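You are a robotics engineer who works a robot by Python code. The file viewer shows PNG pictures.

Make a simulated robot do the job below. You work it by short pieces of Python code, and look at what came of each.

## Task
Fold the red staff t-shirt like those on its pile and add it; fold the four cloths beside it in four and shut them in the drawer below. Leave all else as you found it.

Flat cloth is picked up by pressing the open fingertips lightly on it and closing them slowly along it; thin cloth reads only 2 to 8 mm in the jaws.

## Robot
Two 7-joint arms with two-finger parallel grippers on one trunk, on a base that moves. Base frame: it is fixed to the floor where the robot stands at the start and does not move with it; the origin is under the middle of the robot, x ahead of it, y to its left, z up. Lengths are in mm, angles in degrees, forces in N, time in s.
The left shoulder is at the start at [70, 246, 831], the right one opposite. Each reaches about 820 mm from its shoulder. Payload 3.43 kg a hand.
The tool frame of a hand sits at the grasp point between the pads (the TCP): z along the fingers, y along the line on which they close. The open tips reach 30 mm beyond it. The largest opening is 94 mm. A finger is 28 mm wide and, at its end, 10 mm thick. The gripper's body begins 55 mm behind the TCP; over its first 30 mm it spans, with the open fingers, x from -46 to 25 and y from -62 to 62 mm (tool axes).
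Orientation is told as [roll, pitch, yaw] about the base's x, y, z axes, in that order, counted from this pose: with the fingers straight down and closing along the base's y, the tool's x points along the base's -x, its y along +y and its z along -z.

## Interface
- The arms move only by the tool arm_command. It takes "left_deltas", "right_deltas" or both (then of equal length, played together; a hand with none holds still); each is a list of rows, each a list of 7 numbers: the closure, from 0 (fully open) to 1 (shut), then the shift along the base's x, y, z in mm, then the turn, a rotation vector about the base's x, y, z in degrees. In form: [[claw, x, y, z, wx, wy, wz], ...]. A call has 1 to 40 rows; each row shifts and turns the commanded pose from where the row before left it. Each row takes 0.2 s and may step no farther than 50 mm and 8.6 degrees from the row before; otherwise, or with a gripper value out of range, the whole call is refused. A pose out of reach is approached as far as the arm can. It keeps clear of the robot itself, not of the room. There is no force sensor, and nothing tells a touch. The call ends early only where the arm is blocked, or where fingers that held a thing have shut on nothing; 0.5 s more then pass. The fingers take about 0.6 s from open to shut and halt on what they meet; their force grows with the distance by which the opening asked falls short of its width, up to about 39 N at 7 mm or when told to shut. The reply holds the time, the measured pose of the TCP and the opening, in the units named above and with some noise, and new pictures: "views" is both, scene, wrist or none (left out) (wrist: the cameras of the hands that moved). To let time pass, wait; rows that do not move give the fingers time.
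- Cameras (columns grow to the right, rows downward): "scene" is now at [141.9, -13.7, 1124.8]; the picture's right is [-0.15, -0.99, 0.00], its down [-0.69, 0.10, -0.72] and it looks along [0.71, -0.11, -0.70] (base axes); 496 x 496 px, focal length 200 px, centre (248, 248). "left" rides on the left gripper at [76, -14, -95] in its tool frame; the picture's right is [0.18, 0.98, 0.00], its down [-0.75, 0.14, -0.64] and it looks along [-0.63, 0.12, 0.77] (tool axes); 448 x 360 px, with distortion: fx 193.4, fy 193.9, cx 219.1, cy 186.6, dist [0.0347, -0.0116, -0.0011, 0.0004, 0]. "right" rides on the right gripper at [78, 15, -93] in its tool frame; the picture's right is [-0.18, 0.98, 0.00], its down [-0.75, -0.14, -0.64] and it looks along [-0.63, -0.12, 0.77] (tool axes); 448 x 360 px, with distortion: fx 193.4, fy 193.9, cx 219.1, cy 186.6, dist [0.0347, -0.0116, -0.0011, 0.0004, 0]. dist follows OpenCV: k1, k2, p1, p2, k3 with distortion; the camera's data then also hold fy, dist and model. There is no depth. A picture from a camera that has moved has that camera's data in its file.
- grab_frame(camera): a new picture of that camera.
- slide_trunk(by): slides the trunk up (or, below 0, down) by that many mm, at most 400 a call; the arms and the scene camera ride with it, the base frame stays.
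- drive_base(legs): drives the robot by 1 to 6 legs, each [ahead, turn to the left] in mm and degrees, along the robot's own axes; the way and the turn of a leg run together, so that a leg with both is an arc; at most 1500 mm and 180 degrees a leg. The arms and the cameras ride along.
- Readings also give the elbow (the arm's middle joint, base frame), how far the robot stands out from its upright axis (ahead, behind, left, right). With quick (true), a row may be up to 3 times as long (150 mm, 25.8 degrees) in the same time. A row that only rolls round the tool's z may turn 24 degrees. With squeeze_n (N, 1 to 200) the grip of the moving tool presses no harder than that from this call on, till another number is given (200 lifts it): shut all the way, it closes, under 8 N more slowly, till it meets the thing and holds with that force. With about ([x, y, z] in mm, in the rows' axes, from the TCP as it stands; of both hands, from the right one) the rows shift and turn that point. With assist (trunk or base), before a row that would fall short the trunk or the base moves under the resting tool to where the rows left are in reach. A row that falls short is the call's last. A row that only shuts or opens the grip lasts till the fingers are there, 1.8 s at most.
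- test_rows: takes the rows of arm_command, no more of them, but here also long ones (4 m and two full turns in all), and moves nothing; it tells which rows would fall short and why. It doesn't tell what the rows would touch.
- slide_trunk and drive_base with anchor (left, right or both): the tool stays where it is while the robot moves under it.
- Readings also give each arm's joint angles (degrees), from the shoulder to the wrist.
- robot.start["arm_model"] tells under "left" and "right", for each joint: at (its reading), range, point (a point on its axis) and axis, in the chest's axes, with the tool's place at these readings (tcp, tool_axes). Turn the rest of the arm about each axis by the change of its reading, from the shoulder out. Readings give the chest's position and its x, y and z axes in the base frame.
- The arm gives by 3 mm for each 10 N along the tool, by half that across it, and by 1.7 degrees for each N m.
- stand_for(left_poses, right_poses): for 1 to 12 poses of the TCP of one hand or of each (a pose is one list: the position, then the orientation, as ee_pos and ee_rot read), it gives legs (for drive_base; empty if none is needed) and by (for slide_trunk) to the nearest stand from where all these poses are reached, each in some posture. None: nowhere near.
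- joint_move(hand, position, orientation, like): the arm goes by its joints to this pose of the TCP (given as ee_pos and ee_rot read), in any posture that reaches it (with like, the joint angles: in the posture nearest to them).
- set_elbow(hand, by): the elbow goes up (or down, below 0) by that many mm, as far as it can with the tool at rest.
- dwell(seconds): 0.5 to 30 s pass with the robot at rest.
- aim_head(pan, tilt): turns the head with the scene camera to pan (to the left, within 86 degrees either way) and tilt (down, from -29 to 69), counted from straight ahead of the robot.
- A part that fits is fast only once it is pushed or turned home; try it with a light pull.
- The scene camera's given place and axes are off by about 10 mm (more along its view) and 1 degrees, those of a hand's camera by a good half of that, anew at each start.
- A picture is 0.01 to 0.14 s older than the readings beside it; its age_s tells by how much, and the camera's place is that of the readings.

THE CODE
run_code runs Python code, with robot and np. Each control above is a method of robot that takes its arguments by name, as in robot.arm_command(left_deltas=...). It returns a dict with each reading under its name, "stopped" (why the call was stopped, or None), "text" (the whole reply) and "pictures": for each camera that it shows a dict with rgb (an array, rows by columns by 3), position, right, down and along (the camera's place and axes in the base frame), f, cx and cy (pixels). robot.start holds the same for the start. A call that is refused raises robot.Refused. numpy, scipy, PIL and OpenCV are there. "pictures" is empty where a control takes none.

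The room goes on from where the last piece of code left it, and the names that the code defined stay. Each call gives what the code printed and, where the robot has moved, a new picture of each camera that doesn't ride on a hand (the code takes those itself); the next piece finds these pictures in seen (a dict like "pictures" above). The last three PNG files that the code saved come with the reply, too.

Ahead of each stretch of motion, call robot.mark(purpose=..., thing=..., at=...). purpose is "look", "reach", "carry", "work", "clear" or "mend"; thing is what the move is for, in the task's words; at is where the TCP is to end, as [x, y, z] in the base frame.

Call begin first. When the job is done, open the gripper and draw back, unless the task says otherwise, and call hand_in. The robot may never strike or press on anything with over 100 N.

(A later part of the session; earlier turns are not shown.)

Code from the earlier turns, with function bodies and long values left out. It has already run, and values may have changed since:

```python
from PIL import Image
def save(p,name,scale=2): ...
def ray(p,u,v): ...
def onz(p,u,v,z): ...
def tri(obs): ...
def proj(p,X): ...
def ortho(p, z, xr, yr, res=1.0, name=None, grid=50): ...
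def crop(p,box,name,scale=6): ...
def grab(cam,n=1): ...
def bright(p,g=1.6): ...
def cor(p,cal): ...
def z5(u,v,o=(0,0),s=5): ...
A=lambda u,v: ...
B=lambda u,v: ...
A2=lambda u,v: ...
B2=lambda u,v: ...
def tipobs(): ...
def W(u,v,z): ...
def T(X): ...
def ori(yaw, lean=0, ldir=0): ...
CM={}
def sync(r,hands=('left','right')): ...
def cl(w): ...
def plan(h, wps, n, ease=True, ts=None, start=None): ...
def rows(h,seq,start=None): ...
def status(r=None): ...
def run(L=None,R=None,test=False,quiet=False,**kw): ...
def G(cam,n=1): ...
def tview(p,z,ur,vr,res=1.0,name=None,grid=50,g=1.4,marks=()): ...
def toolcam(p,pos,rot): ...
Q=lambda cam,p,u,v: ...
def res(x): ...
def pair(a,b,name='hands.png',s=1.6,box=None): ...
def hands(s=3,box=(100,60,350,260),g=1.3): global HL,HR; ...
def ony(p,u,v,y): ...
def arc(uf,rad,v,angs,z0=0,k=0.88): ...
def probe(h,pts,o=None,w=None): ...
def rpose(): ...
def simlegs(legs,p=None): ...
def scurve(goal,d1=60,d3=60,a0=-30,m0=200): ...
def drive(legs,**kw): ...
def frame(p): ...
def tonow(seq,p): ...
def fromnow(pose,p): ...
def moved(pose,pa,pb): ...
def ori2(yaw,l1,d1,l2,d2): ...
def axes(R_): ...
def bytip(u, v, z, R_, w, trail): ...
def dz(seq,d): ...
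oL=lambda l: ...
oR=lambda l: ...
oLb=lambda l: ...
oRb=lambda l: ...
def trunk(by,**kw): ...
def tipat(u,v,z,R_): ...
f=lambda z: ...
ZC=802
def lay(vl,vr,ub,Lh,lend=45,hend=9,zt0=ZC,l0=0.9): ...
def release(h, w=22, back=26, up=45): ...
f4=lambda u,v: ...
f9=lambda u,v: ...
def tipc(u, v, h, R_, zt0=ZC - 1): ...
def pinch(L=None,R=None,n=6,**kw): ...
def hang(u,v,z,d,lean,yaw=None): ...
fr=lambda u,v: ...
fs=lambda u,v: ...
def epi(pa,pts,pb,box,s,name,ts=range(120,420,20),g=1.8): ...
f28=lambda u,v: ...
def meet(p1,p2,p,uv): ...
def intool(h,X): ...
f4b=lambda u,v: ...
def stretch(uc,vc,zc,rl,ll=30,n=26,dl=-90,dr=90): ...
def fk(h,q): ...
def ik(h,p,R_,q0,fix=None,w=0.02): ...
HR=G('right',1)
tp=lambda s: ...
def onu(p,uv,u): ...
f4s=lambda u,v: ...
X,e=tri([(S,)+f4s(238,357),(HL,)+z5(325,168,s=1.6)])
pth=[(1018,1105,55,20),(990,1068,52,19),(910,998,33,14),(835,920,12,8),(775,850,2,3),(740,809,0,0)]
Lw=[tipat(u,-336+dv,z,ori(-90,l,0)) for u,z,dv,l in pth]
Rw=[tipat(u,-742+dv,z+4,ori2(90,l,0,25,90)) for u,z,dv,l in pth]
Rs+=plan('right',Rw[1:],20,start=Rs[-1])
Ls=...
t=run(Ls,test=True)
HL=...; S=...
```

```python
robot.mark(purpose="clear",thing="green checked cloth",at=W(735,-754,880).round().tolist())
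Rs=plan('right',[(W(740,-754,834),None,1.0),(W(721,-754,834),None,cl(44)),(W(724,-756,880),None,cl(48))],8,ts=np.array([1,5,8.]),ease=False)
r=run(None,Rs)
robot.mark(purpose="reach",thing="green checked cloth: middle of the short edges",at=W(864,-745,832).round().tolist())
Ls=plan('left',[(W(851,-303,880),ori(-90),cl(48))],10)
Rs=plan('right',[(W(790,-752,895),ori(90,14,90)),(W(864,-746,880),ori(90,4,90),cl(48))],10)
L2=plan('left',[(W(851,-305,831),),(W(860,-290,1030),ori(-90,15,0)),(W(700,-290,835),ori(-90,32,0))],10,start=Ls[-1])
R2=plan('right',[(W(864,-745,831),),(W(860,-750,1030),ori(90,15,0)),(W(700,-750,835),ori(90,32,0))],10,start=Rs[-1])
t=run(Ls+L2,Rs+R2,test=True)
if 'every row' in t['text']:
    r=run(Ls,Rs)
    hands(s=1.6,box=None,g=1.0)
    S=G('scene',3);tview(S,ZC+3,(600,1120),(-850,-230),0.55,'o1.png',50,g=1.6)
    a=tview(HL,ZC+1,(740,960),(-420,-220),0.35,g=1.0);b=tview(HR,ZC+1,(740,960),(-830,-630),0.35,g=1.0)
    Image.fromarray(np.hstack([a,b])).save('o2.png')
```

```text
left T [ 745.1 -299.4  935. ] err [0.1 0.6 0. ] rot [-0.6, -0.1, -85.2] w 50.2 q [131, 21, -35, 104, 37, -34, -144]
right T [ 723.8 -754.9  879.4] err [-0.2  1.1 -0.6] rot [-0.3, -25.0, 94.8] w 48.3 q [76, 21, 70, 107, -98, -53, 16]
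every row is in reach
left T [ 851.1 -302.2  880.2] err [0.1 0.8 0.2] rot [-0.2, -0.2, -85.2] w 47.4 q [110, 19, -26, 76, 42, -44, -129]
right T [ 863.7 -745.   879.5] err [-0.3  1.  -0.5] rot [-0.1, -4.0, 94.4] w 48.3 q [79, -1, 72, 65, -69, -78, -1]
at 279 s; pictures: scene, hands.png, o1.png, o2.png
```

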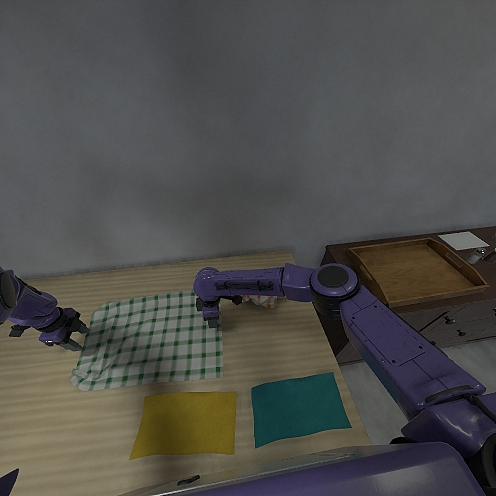

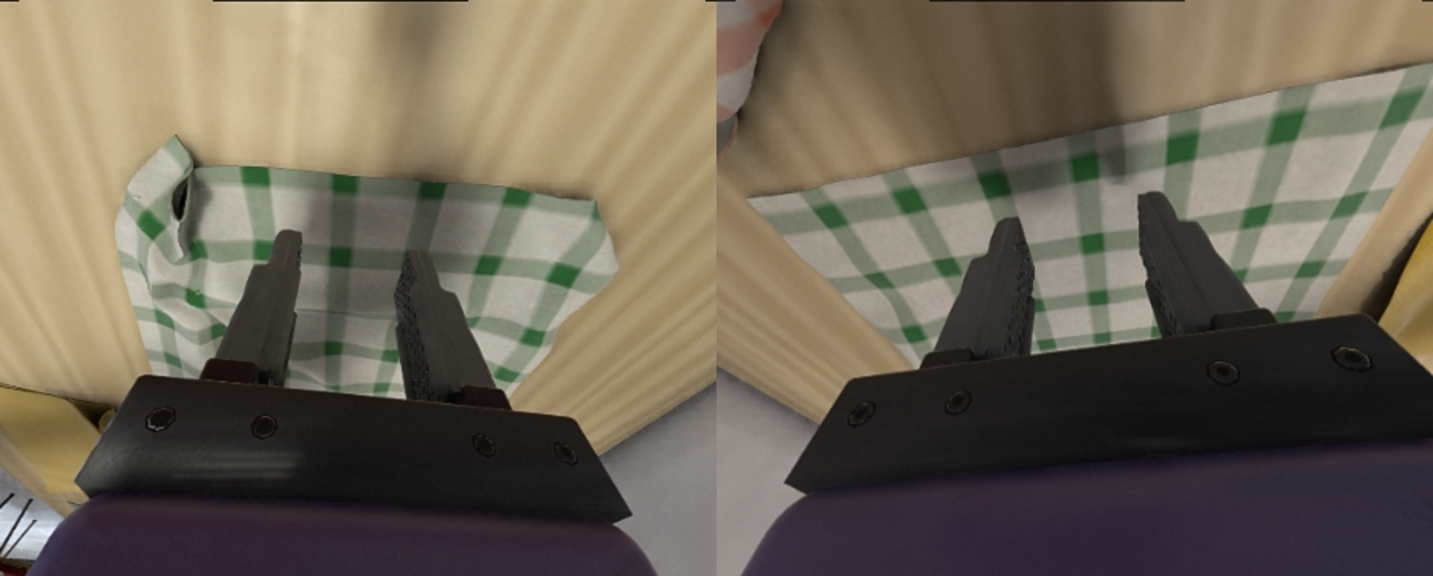

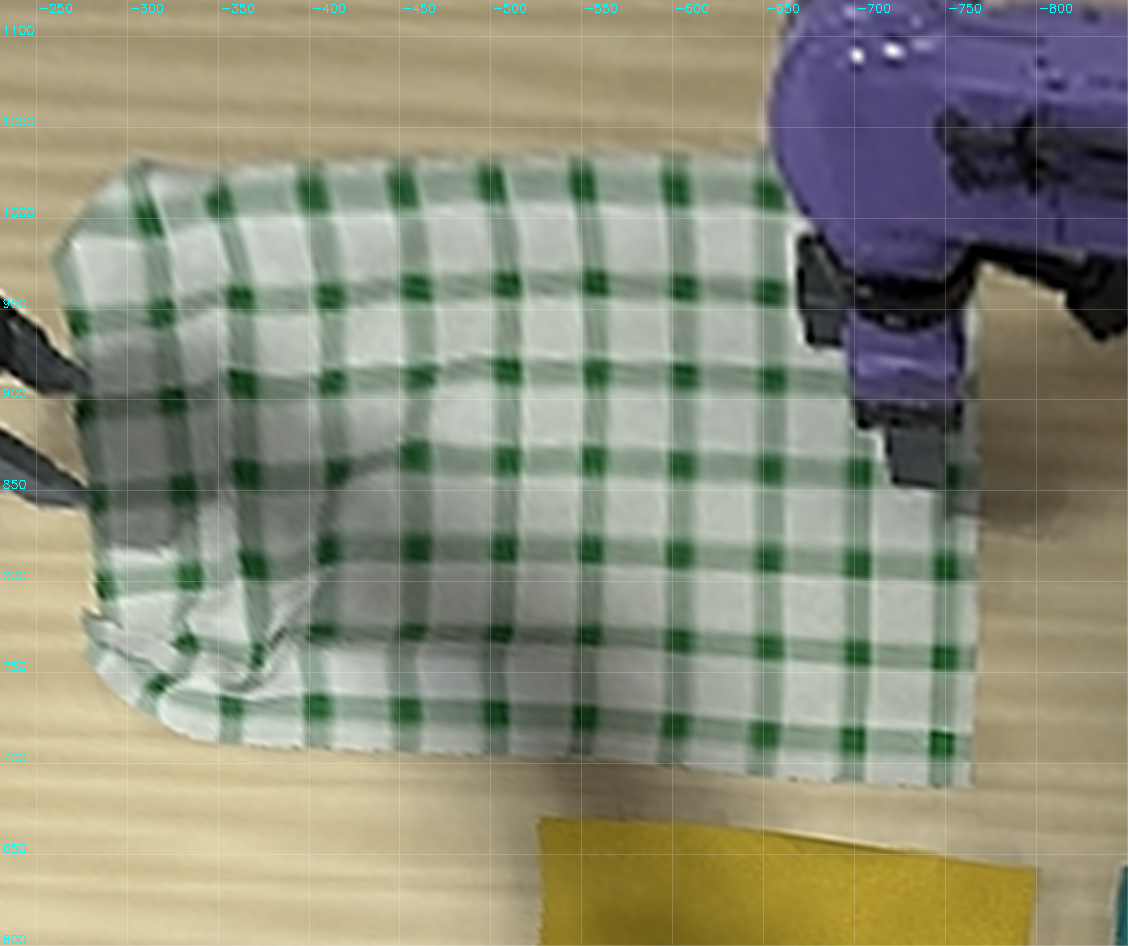

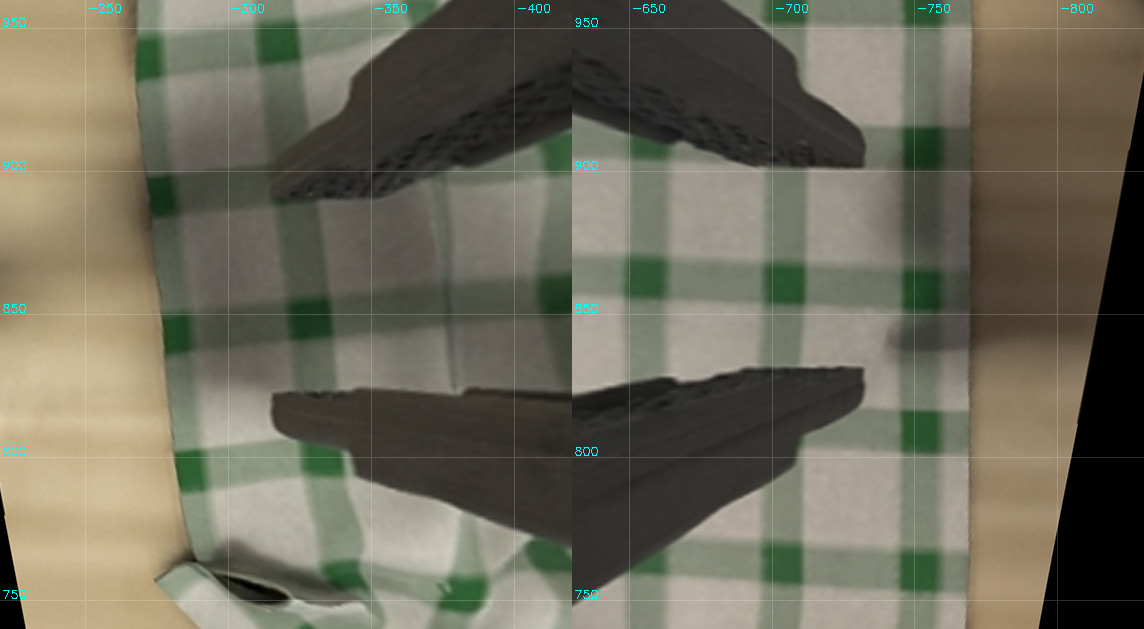

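```python
status()
S=G('scene',4)
tview(S,ZC,(430,1230),(-1200,-200),1.0,'top.png')
save(S,'scene.png') if False else None
```

```text
left T [ 851.1 -302.2  880.2] err [0.1 0.8 0.2] rot [-0.2, -0.2, -85.2] w 47.4 q [110, 19, -26, 76, 42, -44, -129]
right T [ 863.7 -745.   879.5] err [-0.3  1.  -0.5] rot [-0.1, -4.0, 94.4] w 48.3 q [79, -1, 72, 65, -69, -78, -1]
at 279 s; pictures: top.png
```

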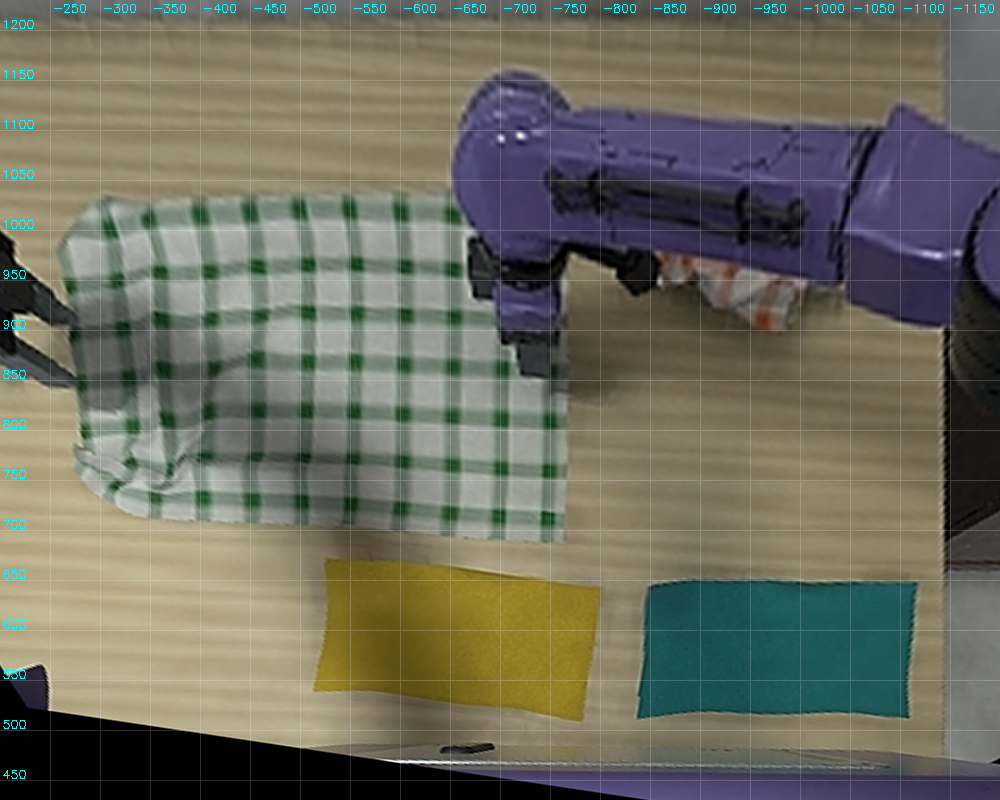

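```python
hands(3,(0,0,448,360),1.3)
print(T(CM['left'][0]),T(CM['right'][0]),CM['left'][2],CM['right'][2])
import dis
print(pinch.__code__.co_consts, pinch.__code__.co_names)
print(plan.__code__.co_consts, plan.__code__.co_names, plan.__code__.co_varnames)
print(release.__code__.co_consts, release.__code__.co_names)
```

```text
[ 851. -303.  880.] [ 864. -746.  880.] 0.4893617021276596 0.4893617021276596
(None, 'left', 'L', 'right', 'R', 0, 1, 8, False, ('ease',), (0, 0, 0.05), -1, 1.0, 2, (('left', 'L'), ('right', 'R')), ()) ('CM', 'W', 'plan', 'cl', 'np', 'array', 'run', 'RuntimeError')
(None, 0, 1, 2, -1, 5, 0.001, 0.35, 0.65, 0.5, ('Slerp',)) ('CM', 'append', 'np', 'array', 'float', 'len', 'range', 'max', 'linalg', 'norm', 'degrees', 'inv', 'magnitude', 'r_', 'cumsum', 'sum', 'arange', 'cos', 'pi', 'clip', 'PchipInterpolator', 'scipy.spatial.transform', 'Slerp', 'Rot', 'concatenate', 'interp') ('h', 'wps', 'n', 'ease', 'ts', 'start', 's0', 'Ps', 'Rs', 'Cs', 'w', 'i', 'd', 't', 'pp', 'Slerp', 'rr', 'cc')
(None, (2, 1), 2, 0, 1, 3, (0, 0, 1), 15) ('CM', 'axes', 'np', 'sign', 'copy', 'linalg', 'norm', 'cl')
at 279 s; pictures: none, as the robot has not moved
```

View hands.png

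```text
The path hands.png is not an absolute path, it should start with `/`. Maybe you meant /hands.png?
```

```python
import os
print(os.getcwd(), os.listdir('.')[:50])
dis.dis(pinch)
```

```text
/workdir/runs/start0 ['now.json', '.link', '.new', 'top.png', '.mark', 'h0.png', 'c2.png', 'scene.png', '.shown', 'o1.png', 'hands.png', 'printed.txt', 'c1.png', 'c3.png', 'left.png', 'o2.png', 'pics', 'right.png']
   5            RESUME                   0

   6            BUILD_MAP                0
                STORE_FAST               4 (a)

   7            LOAD_CONST               1 ('left')
                LOAD_CONST               2 ('L')
                LOAD_FAST                0 (L)
                BUILD_TUPLE              3
                LOAD_CONST               3 ('right')
                LOAD_CONST               4 ('R')
                LOAD_FAST                1 (R)
                BUILD_TUPLE              3
                BUILD_TUPLE              2
                GET_ITER
        L1:     FOR_ITER               120 (to L3)
                UNPACK_SEQUENCE          3
                STORE_FAST_STORE_FAST   86 (h, k)
                STORE_FAST               7 (s)

   8            LOAD_FAST                7 (s)
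                POP_JUMP_IF_NOT_NONE     2 (to L2)
                JUMP_BACKWARD           11 (to L1)

   9    L2:     LOAD_GLOBAL              0 (CM)
                LOAD_FAST                5 (h)
                BINARY_SUBSCR
                LOAD_CONST               5 (0)
                BINARY_SUBSCR
                LOAD_GLOBAL              3 (W + NULL)
                LOAD_FAST                7 (s)
                LOAD_CONST               5 (0)
                BINARY_SUBSCR
                LOAD_FAST                7 (s)
                LOAD_CONST               6 (1)
                BINARY_SUBSCR
                LOAD_CONST               5 (0)
                CALL                     3
                BINARY_OP                0 (+)
                STORE_FAST               8 (p)

  10            LOAD_GLOBAL              5 (plan + NULL)
                LOAD_FAST_LOAD_FAST     88 (h, p)
                LOAD_CONST               0 (None)
                LOAD_GLOBAL              7 (cl + NULL)
                LOAD_CONST               7 (8)
                CALL                     1
                BUILD_TUPLE              3
                BUILD_LIST               1
                LOAD_FAST                2 (n)
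                LOAD_CONST               8 (False)
                LOAD_CONST               9 (('ease',))
                CALL_KW                  4
                LOAD_FAST_LOAD_FAST     70 (a, k)
                STORE_SUBSCR
                LOAD_FAST_LOAD_FAST     70 (a, k)
                COPY                     2
                COPY                     2
                BINARY_SUBSCR
                LOAD_FAST                8 (p)
                LOAD_GLOBAL              8 (np)
                LOAD_ATTR               11 (array + NULL|self)
                BUILD_LIST               0
                LOAD_CONST              10 ((0, 0, 0.05))
                LIST_EXTEND              1
                CALL                     1
                BINARY_OP                0 (+)
                LOAD_FAST_LOAD_FAST     70 (a, k)
                BINARY_SUBSCR
                LOAD_CONST              11 (-1)
                BINARY_SUBSCR
                LOAD_CONST               6 (1)
                BINARY_SUBSCR
                LOAD_CONST              12 (1.0)
                BUILD_LIST               3
                BUILD_LIST               1
                LOAD_CONST              13 (2)
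                BINARY_OP                5 (*)
                BINARY_OP               13 (+=)
                SWAP                     3
                SWAP                     2
                STORE_SUBSCR
                JUMP_BACKWARD          122 (to L1)

   7    L3:     END_FOR
                POP_TOP

  11    L4:     LOAD_GLOBAL             13 (run + NULL)
                LOAD_CONST              15 (())
                BUILD_MAP                0
                LOAD_FAST                4 (a)
                DICT_MERGE               1
                LOAD_FAST                3 (kw)
                DICT_MERGE               1
                CALL_FUNCTION_EX         1
        L5:     RETURN_VALUE

  --    L6:     PUSH_EXC_INFO

  12            LOAD_GLOBAL             14 (RuntimeError)
                CHECK_EXC_MATCH
                POP_JUMP_IF_FALSE       88 (to L20)
                POP_TOP

  13            LOAD_CONST              14 ((('left', 'L'), ('right', 'R')))
                GET_ITER
        L7:     FOR_ITER                24 (to L10)
                UNPACK_SEQUENCE          2
                STORE_FAST_STORE_FAST   86 (h, k)

  14            LOAD_FAST_LOAD_FAST    100 (k, a)
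                CONTAINS_OP              0
        L8:     POP_JUMP_IF_TRUE         2 (to L9)
                JUMP_BACKWARD           12 (to L7)
        L9:     LOAD_CONST              12 (1.0)
                LOAD_GLOBAL              0 (CM)
                LOAD_FAST                5 (h)
                BINARY_SUBSCR
                LOAD_CONST              13 (2)
                STORE_SUBSCR
                JUMP_BACKWARD           26 (to L7)

  13   L10:     END_FOR
                POP_TOP

  15            LOAD_GLOBAL             13 (run + NULL)
                LOAD_CONST              15 (())
                BUILD_MAP                0
                LOAD_CONST              14 ((('left', 'L'), ('right', 'R')))
                GET_ITER
                LOAD_FAST_AND_CLEAR      5 (h)
                LOAD_FAST_AND_CLEAR      6 (k)
                SWAP                     3
       L11:     BUILD_MAP                0
                SWAP                     2
                GET_ITER
       L12:     FOR_ITER                23 (to L15)
                UNPACK_SEQUENCE          2
                STORE_FAST_STORE_FAST   86 (h, k)
                LOAD_FAST_LOAD_FAST    100 (k, a)
                CONTAINS_OP              0
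       L13:     POP_JUMP_IF_TRUE         2 (to L14)
                JUMP_BACKWARD           12 (to L12)
       L14:     LOAD_FAST                6 (k)
                LOAD_GLOBAL              0 (CM)
                LOAD_FAST                5 (h)
                BINARY_SUBSCR
                BUILD_LIST               1
                MAP_ADD                  2
                JUMP_BACKWARD           25 (to L12)
       L15:     END_FOR
                POP_TOP
       L16:     JUMP_FORWARD             6 (to L18)

  --   L17:     SWAP                     2
                POP_TOP

  15            SWAP                     3
                STORE_FAST               6 (k)
                STORE_FAST               5 (h)
                RERAISE                  0
       L18:     SWAP                     3
                STORE_FAST               6 (k)
                STORE_FAST               5 (h)
                DICT_MERGE               1
                CALL_FUNCTION_EX         1
                SWAP                     2
       L19:     POP_EXCEPT
                RETURN_VALUE

  12   L20:     RERAISE                  0

  --   L21:     COPY                     3
                POP_EXCEPT
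                RERAISE                  1
ExceptionTable:
  L4 to L5 -> L6 [0]
  L6 to L8 -> L21 [1] lasti
  L9 to L11 -> L21 [1] lasti
  L11 to L13 -> L17 [8]
  L14 to L16 -> L17 [8]
  L16 to L19 -> L21 [1] lasti
  L20 to L21 -> L21 [1] lasti
at 279 s; pictures: none, as the robot has not moved
```

View /workdir/runs/start0/hands.png

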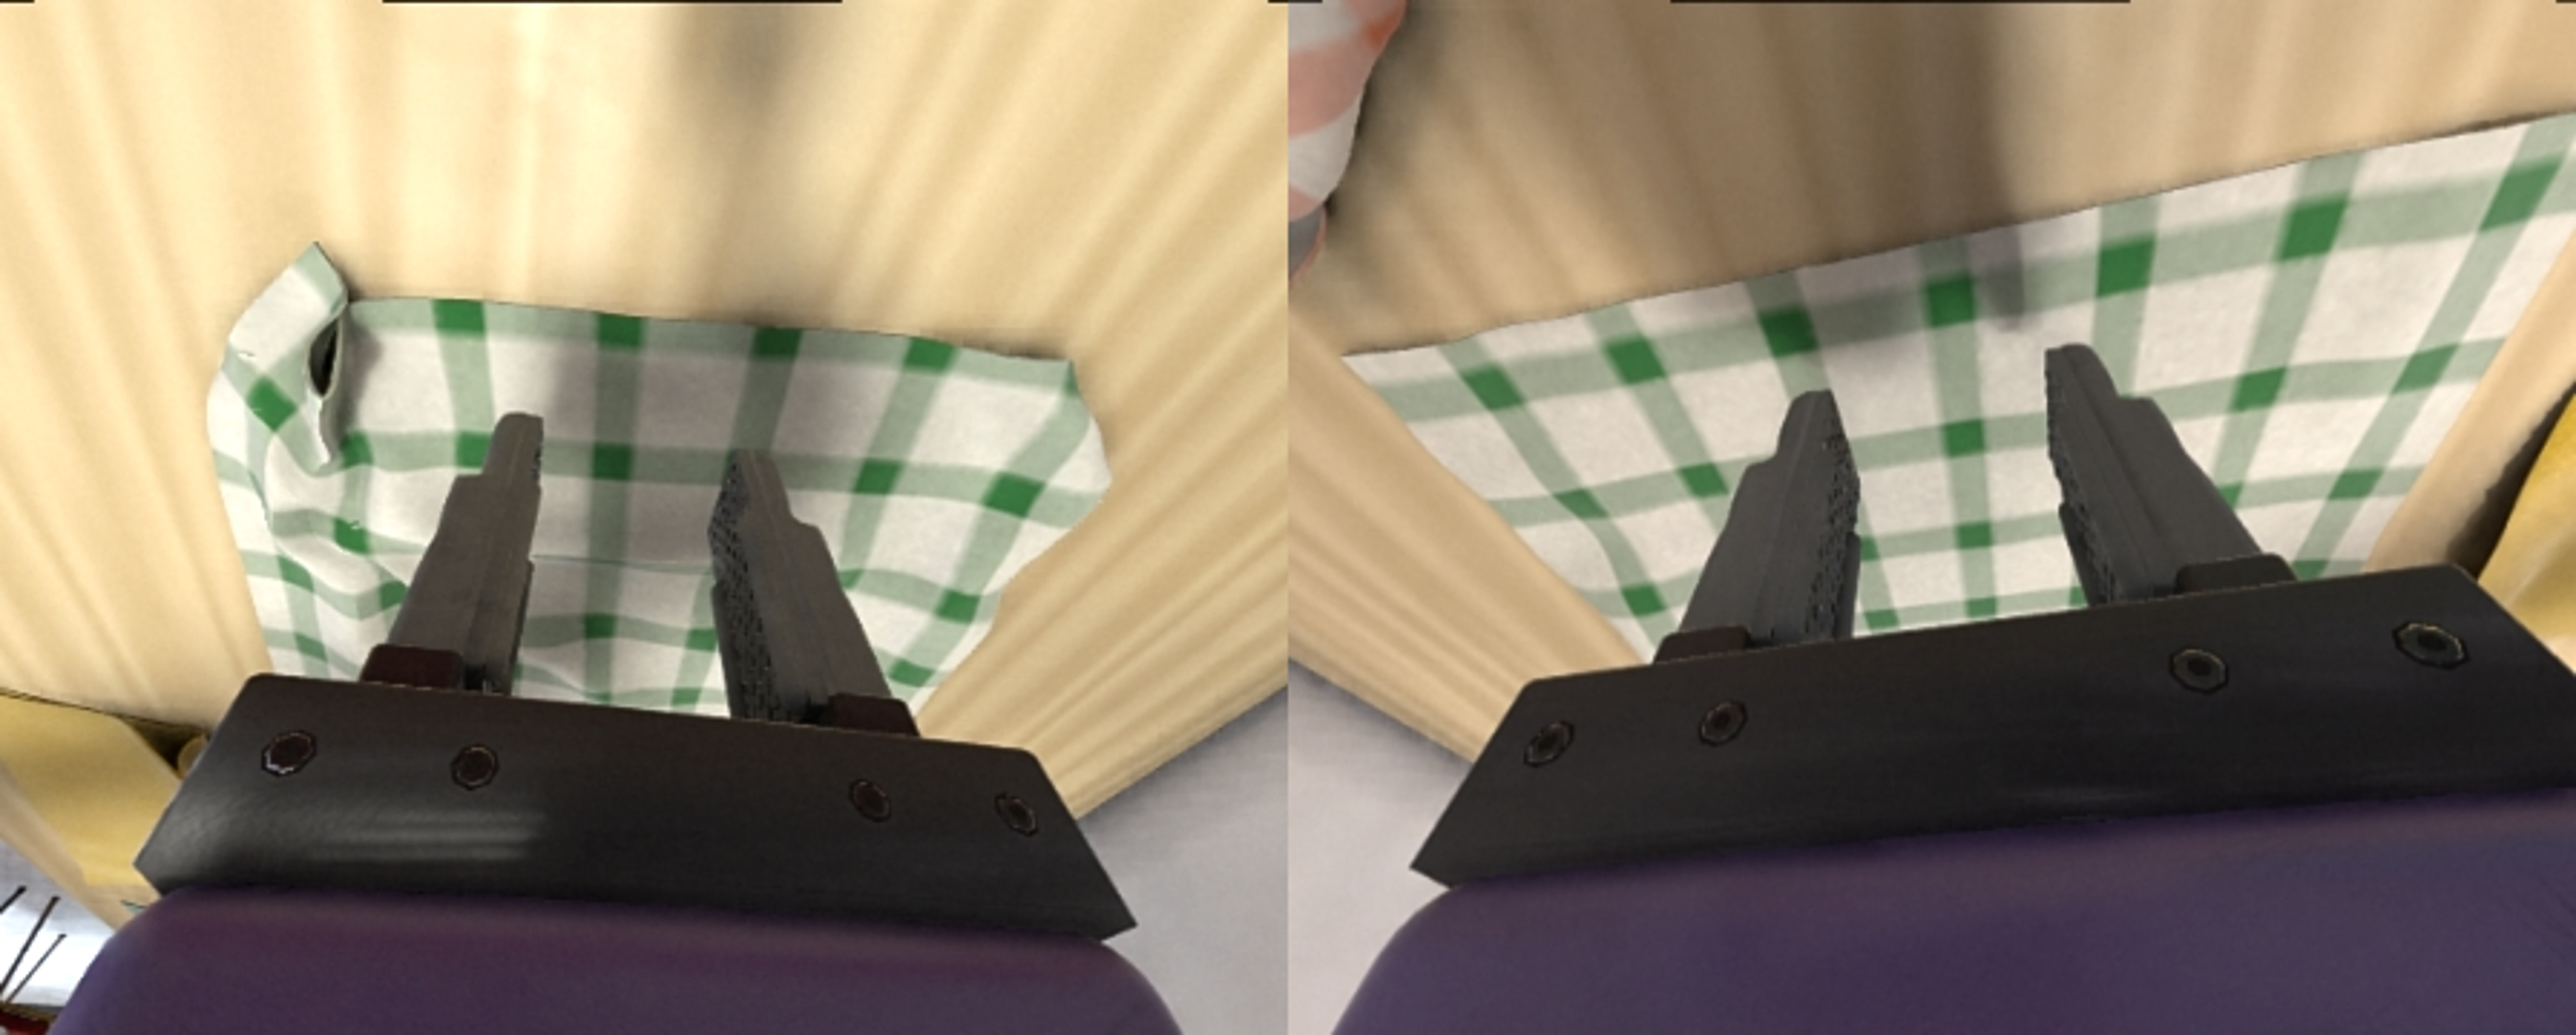

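```python
RL=ori(-90); RR=ori(90,4,90)
pL=tipc(852,-303,-2,RL); pR=tipc(865,-745,-2,RR)
print(T(pL),T(pR))
robot.mark(purpose='reach',thing='green checked cloth',at=[float(x) for x in pL])
r=run(plan('left',[(pL,RL,None)],4),plan('right',[(pR,RR,None)],4))
robot.mark(purpose='work',thing='green checked cloth',at=[float(x) for x in pL])
r=pinch(L=(0,0),R=(0,0),n=7)
hands(2,(0,0,448,360),1.3)
```

```text
[ 852. -303.  829.] [ 865.         -747.09269421  829.69424272]
left T [ 851.2 -302.3  831.8] err [-0.8  0.7  2.8] rot [0.0, -0.1, -85.1] w 47.4 q [101, 21, -22, 69, 42, -42, -129]
right T [ 864.9 -746.5  832.3] err [-0.1  0.6  2.6] rot [-0.2, -4.0, 94.5] w 48.3 q [73, -4, 71, 57, -72, -74, -6]
left T [ 852.3 -302.5  831.6] err [0.3 0.5 2.6] rot [-0.3, 0.1, -85.3] w 2.6 q [101, 21, -22, 69, 41, -42, -129]
right T [ 864.2 -746.2  832.3] err [-0.8  0.9  2.6] rot [-0.4, -4.1, 94.7] w 2.6 q [74, -4, 70, 57, -72, -73, -6]
at 283 s; pictures: scene, hands.png
```

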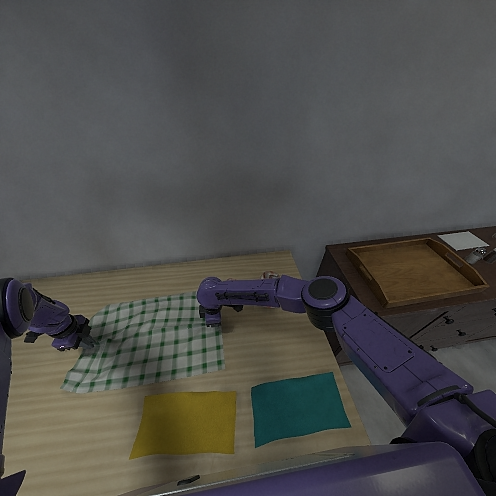

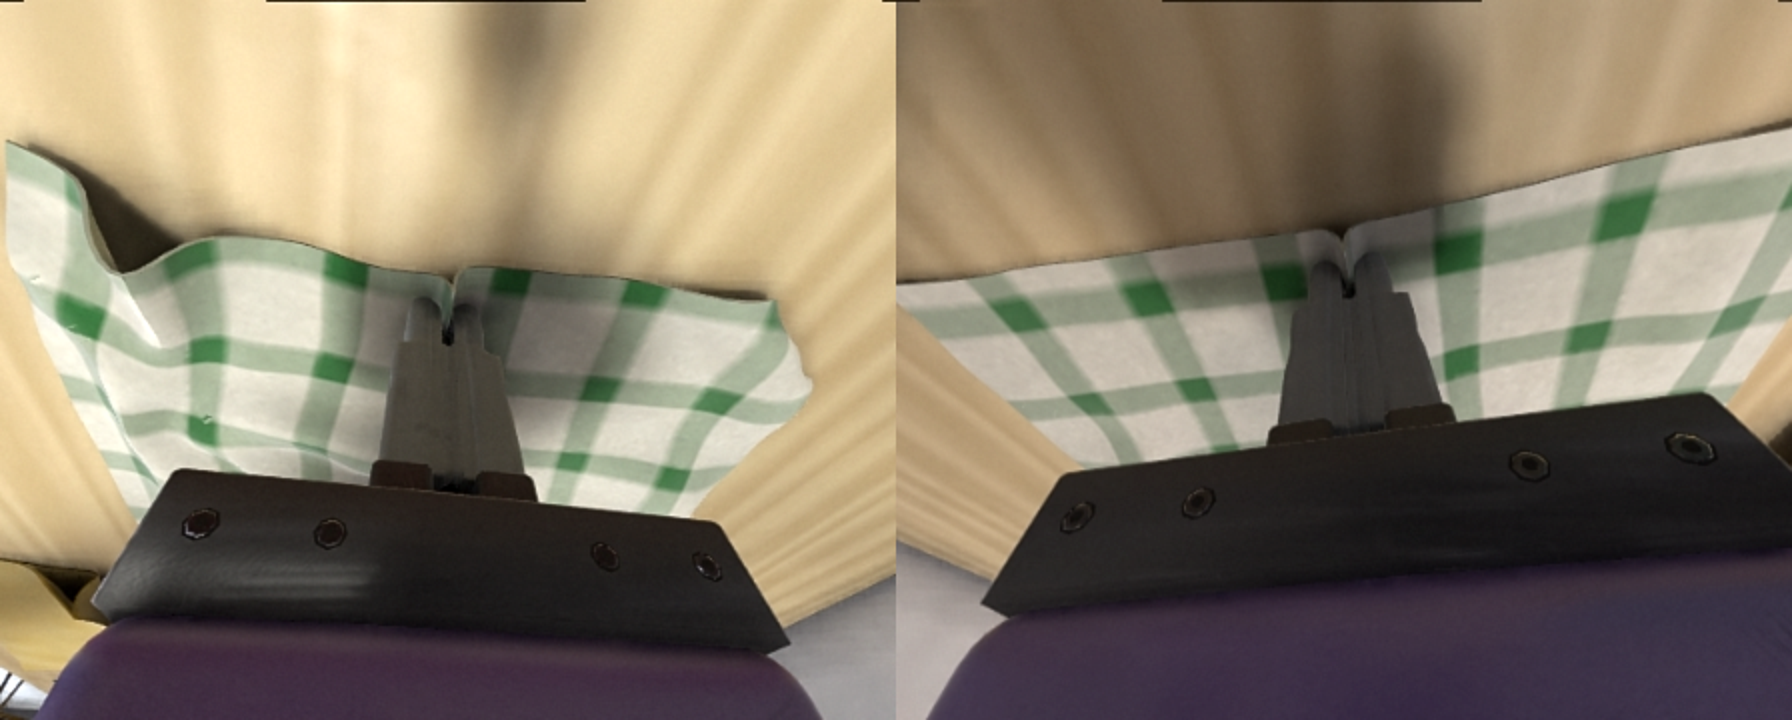

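```python
RL=ori(-90); RR=ori(90,4,90)
pL=tipat(858,-293,802+200,RL); pR=tipat(862,-752,802+200,RR)
L=plan('left',[(pL,RL,None)],11); R=plan('right',[(pR,RR,None)],11)
t=run(L,R,test=True); print(t['text'][:200])
robot.mark(purpose='work',thing='green checked cloth',at=[float(x) for x in pL])
r=run(L,R)
hands(2,(0,0,448,360),1.3)
S=G('scene',3); crop(S,(0,220,280,440),'c1.png',5)
```

```text
Traceback (most recent call last):
  File "code98", line 3, in <module>
    L=plan('left',[(pL,RL,None)],11); R=plan('right',[(pR,RR,None)],11)
  File "code8", line 24, in plan
    Ps.append(np.array(w[0],float) if w[0] is not None else Ps[-1]);Rs.append(w[1] if len(w)>1 and w[1] is not None else Rs[-1]);Cs.append(w[2] if len(w)>2 and w[2] is not None else Cs[-1])
              ~~~~~~~~^^^^^^^^^^^^
ValueError: setting an array element with a sequence. The requested array has an inhomogeneous shape after 1 dimensions. The detected shape was (2,) + inhomogeneous part.
at 283 s; pictures: none, as the robot has not moved
```

```python
print(tipat(858,-293,1002,RL)); print(hang(800,-500,900,0,30)); print(bytip(800,-500,900,RL,20,0) if True else 0)
```

```text
(array([ 878.34358739, -224.77887465, 1032.        ]), Rotation.from_matrix(array([[ 0.0784591 ,  0.99691733,  0.        ],
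                            [-0.99691733,  0.0784591 , -0.        ],
                            [-0.        ,  0.        ,  1.        ]])))
(array([ 821.80965484, -436.86827672,  925.98076211]), Rotation.from_matrix(array([[ 0.86335574, -0.0784591 , -0.49845867],
                            [ 0.06794757,  0.99691733, -0.03922955],
                            [ 0.5       , -0.        ,  0.8660254 ]])))
(array([ 826.79424151, -436.47598124,  930.        ]), Rotation.from_matrix(array([[ 0.0784591 ,  0.99691733,  0.        ],
                            [-0.99691733,  0.0784591 , -0.        ],
                            [-0.        ,  0.        ,  1.        ]])), 0.7872340425531915)
at 283 s; pictures: none, as the robot has not moved
```

```python
pL=tipat(858,-293,802+200,RL)[0]; pR=tipat(862,-752,802+200,RR)[0]
L=plan('left',[(pL,RL,None)],11); R=plan('right',[(pR,RR,None)],11)
t=run(L,R,test=True); print(t['text'][:200])
assert 'every row' in t['text']
robot.mark(purpose='work',thing='green checked cloth',at=[float(x) for x in pL])
r=run(L,R)
hands(2,(0,0,448,360),1.3)
S=G('scene',3); crop(S,(0,220,280,440),'c1.png',5)
```

```text
every row is in reach
every row is in reach
left T [ 857.7 -292.2 1032.3] err [-0.3  0.8  0.3] rot [-0.5, 0.0, -85.2] w 2.6 q [130, 14, -35, 83, 40, -60, -121]
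right T [ 862.2 -752.9 1031.4] err [ 0.2  1.2 -0.5] rot [-0.3, -4.1, 94.7] w 2.6 q [96, 6, 78, 78, -54, -91, 7]
at 287 s; pictures: scene, hands.png, c1.png
```

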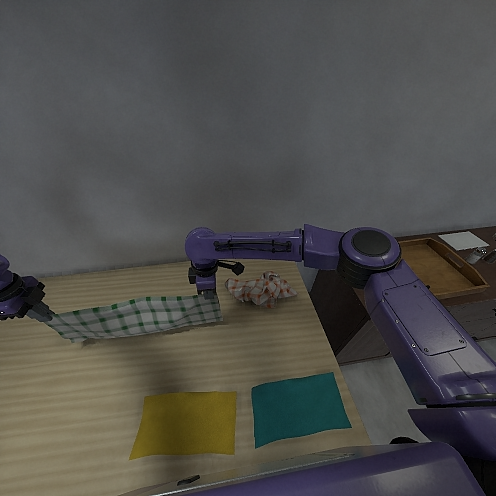

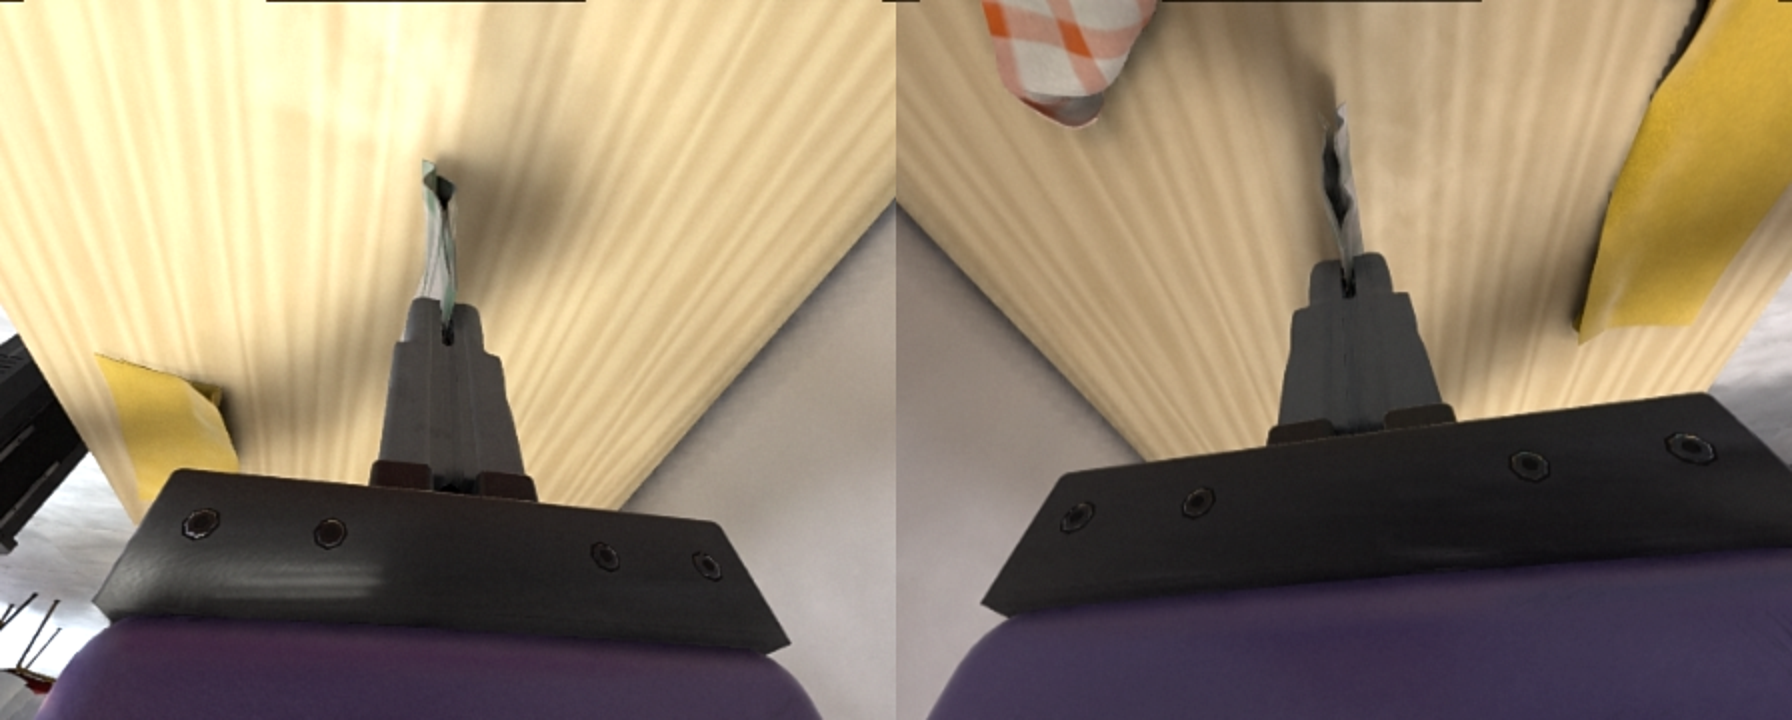

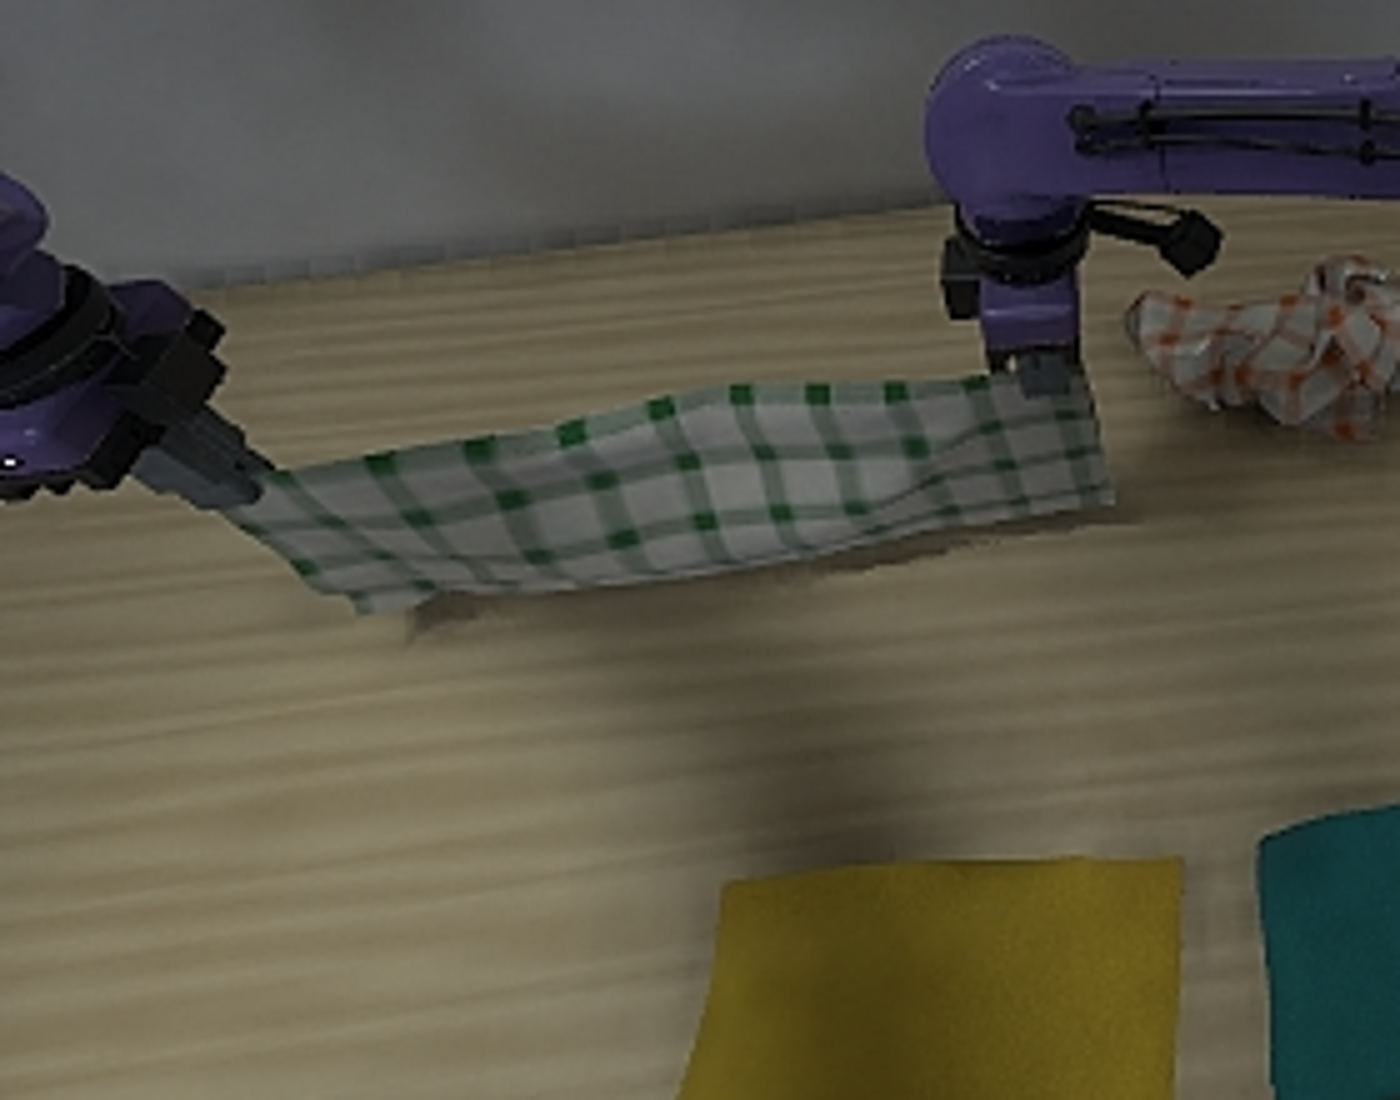

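```python
HL=G('left',4); HR=G('right',4)
crop(HL,(180,60,270,180),'c1.png',10)
crop(HR,(180,35,270,155),'c2.png',10)
S=G('scene',6); crop(S,(30,290,130,360),'c3.png',12)
```

```text
at 287 s; pictures: c1.png, c2.png, c3.png
```

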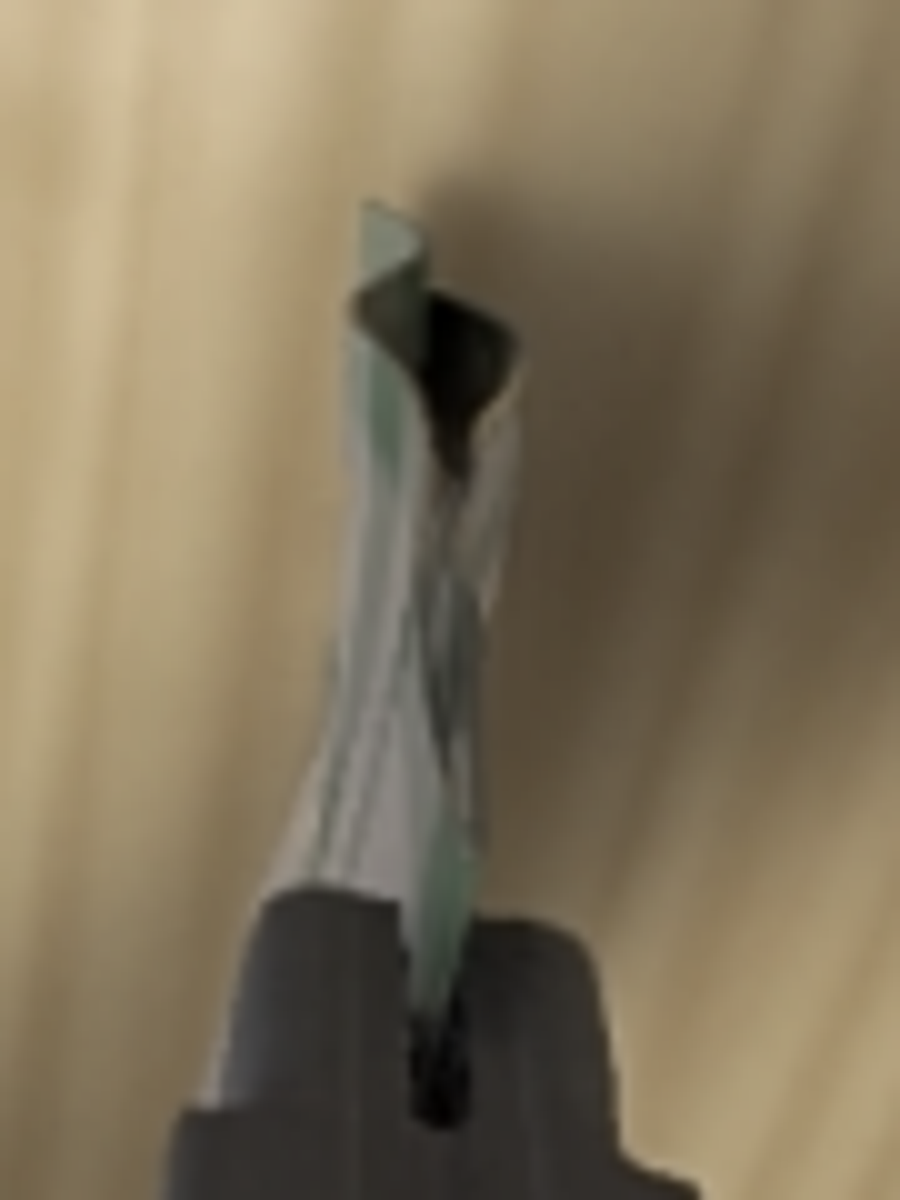

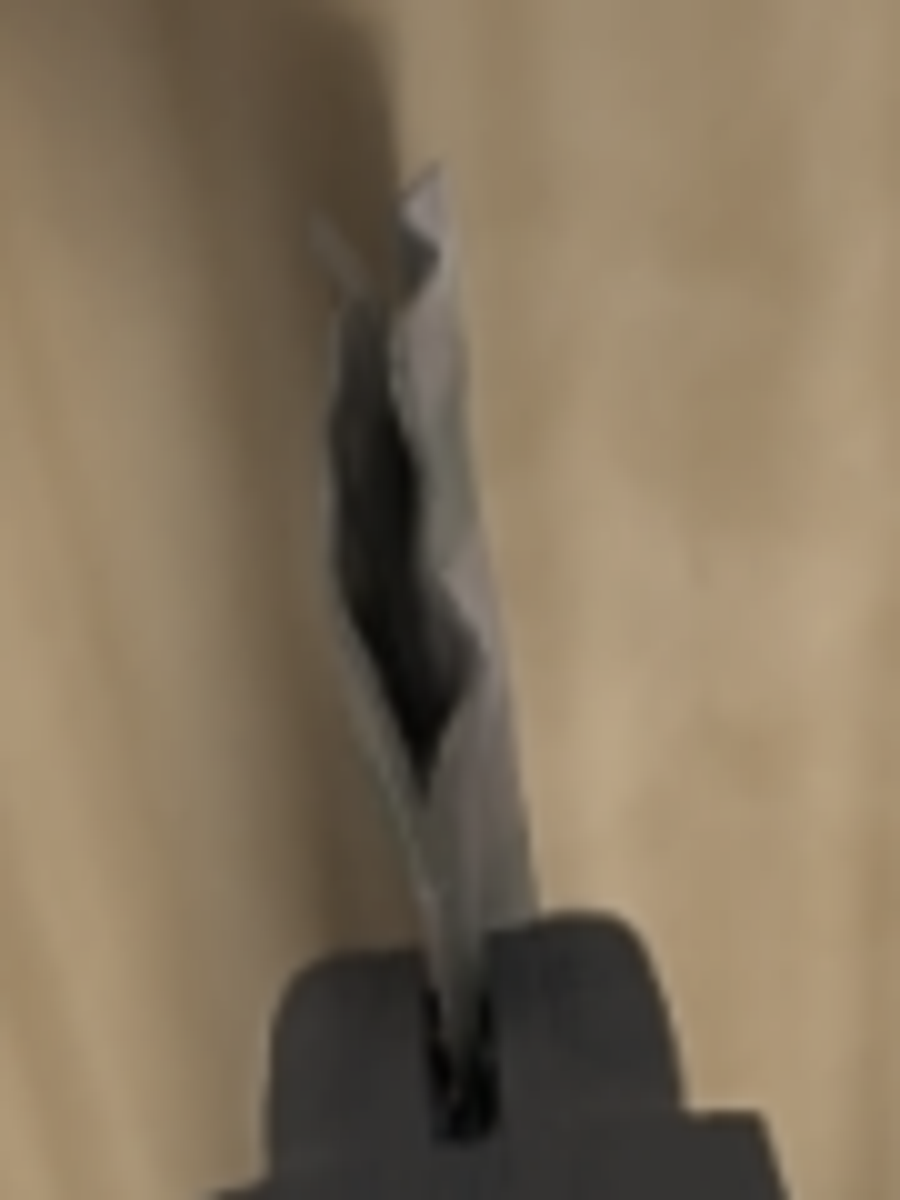

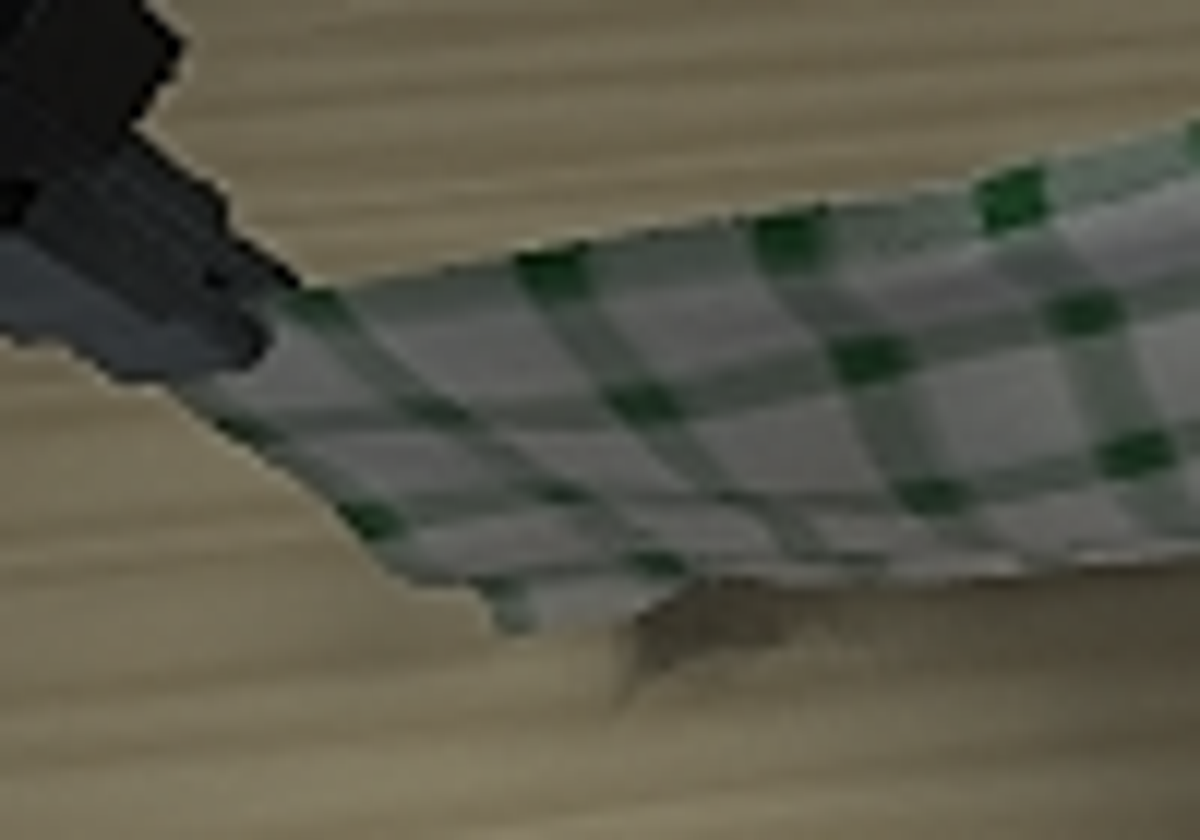

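```python
def layfn(vl,vr,prof,Rl=lambda a:ori(-90,a,0),Rr=lambda a:ori(90,a,0)):
    WL=[];WR=[]
    for u,h,a in prof:
        WL.append(tipat(u,vl,802+h,Rl(a))+(None,)); WR.append(tipat(u,vr,802+h,Rr(a))+(None,))
    return WL,WR
prof=[(902,192,8),(880,160,14),(830,112,22),(775,62,28),(730,26,32),(703,11,34)]
WL,WR=layfn(-355,-813,prof)
L=plan('left',WL,22,ts=[6,9,12,15,18,22]); R=plan('right',WR,22,ts=[6,9,12,15,18,22])
for a in L: print(np.round(T(a[0])),end=' ')
t=run(L,R,test=True); print(t['text'][:400])
print(ori(-90,30,0).as_rotvec(), axes(ori(-90,30,0)), axes(ori(90,30,0)))
```

```text
[ 865. -300. 1032.] [ 872. -309. 1032.] [ 880. -320. 1031.] [ 887. -331. 1030.] [ 893. -341. 1029.] [ 897. -350. 1027.] [ 898. -355. 1024.] [ 894. -355. 1017.] [ 881. -355. 1001.] [ 864. -355.  982.] [ 838. -355.  959.] [ 812. -355.  936.] [ 785. -355.  911.] [ 761. -355.  890.] [ 739. -355.  872.] [ 721. -355.  858.] [ 709. -355.  850.] [ 701. -355.  845.] [ 694. -355.  841.] [ 690. -355.  839.] [ 687. -355.  838.] [ 686. -355.  838.] every row is in reach
every row is in reach
[ 0.4218421  -0.38994683 -1.45530137] [[-0.0784591   0.86335574  0.49845867]
 [ 0.99691733  0.06794757  0.03922955]
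 [-0.          0.5        -0.8660254 ]] [[ 0.0784591  -0.86335574  0.49845867]
 [-0.99691733 -0.06794757  0.03922955]
 [-0.         -0.5        -0.8660254 ]]
at 287 s; pictures: scene
```

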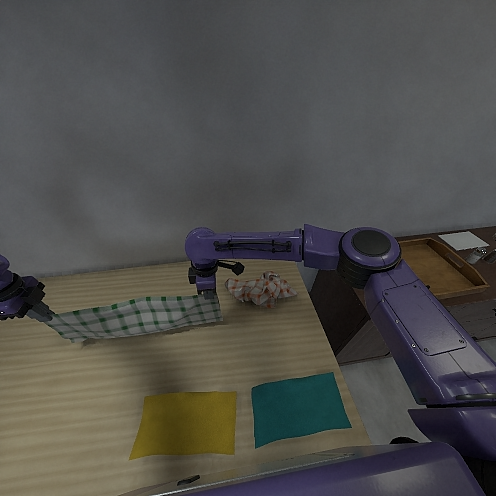

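```python
robot.mark(purpose='work',thing='green checked cloth',at=[float(x) for x in L[-1][0]])
r=run(L,R)
hands(2,(0,0,448,360),1.3)
S=G('scene',4); tview(S,ZC,(430,1230),(-1200,-200),1.0,'top.png')
```

```text
left T [ 685.7 -354.2  838.4] err [-0.5  0.8  0.5] rot [33.7, -0.1, -85.3] w 2.6 q [155, 70, -44, 120, -46, 28, -136]
right T [ 686.6 -811.8  836.9] err [ 0.4  1.2 -1. ] rot [-34.0, 0.0, 94.5] w 2.6 q [80, 2, 49, 114, -119, -97, 74]
at 292 s; pictures: scene, hands.png, top.png
```

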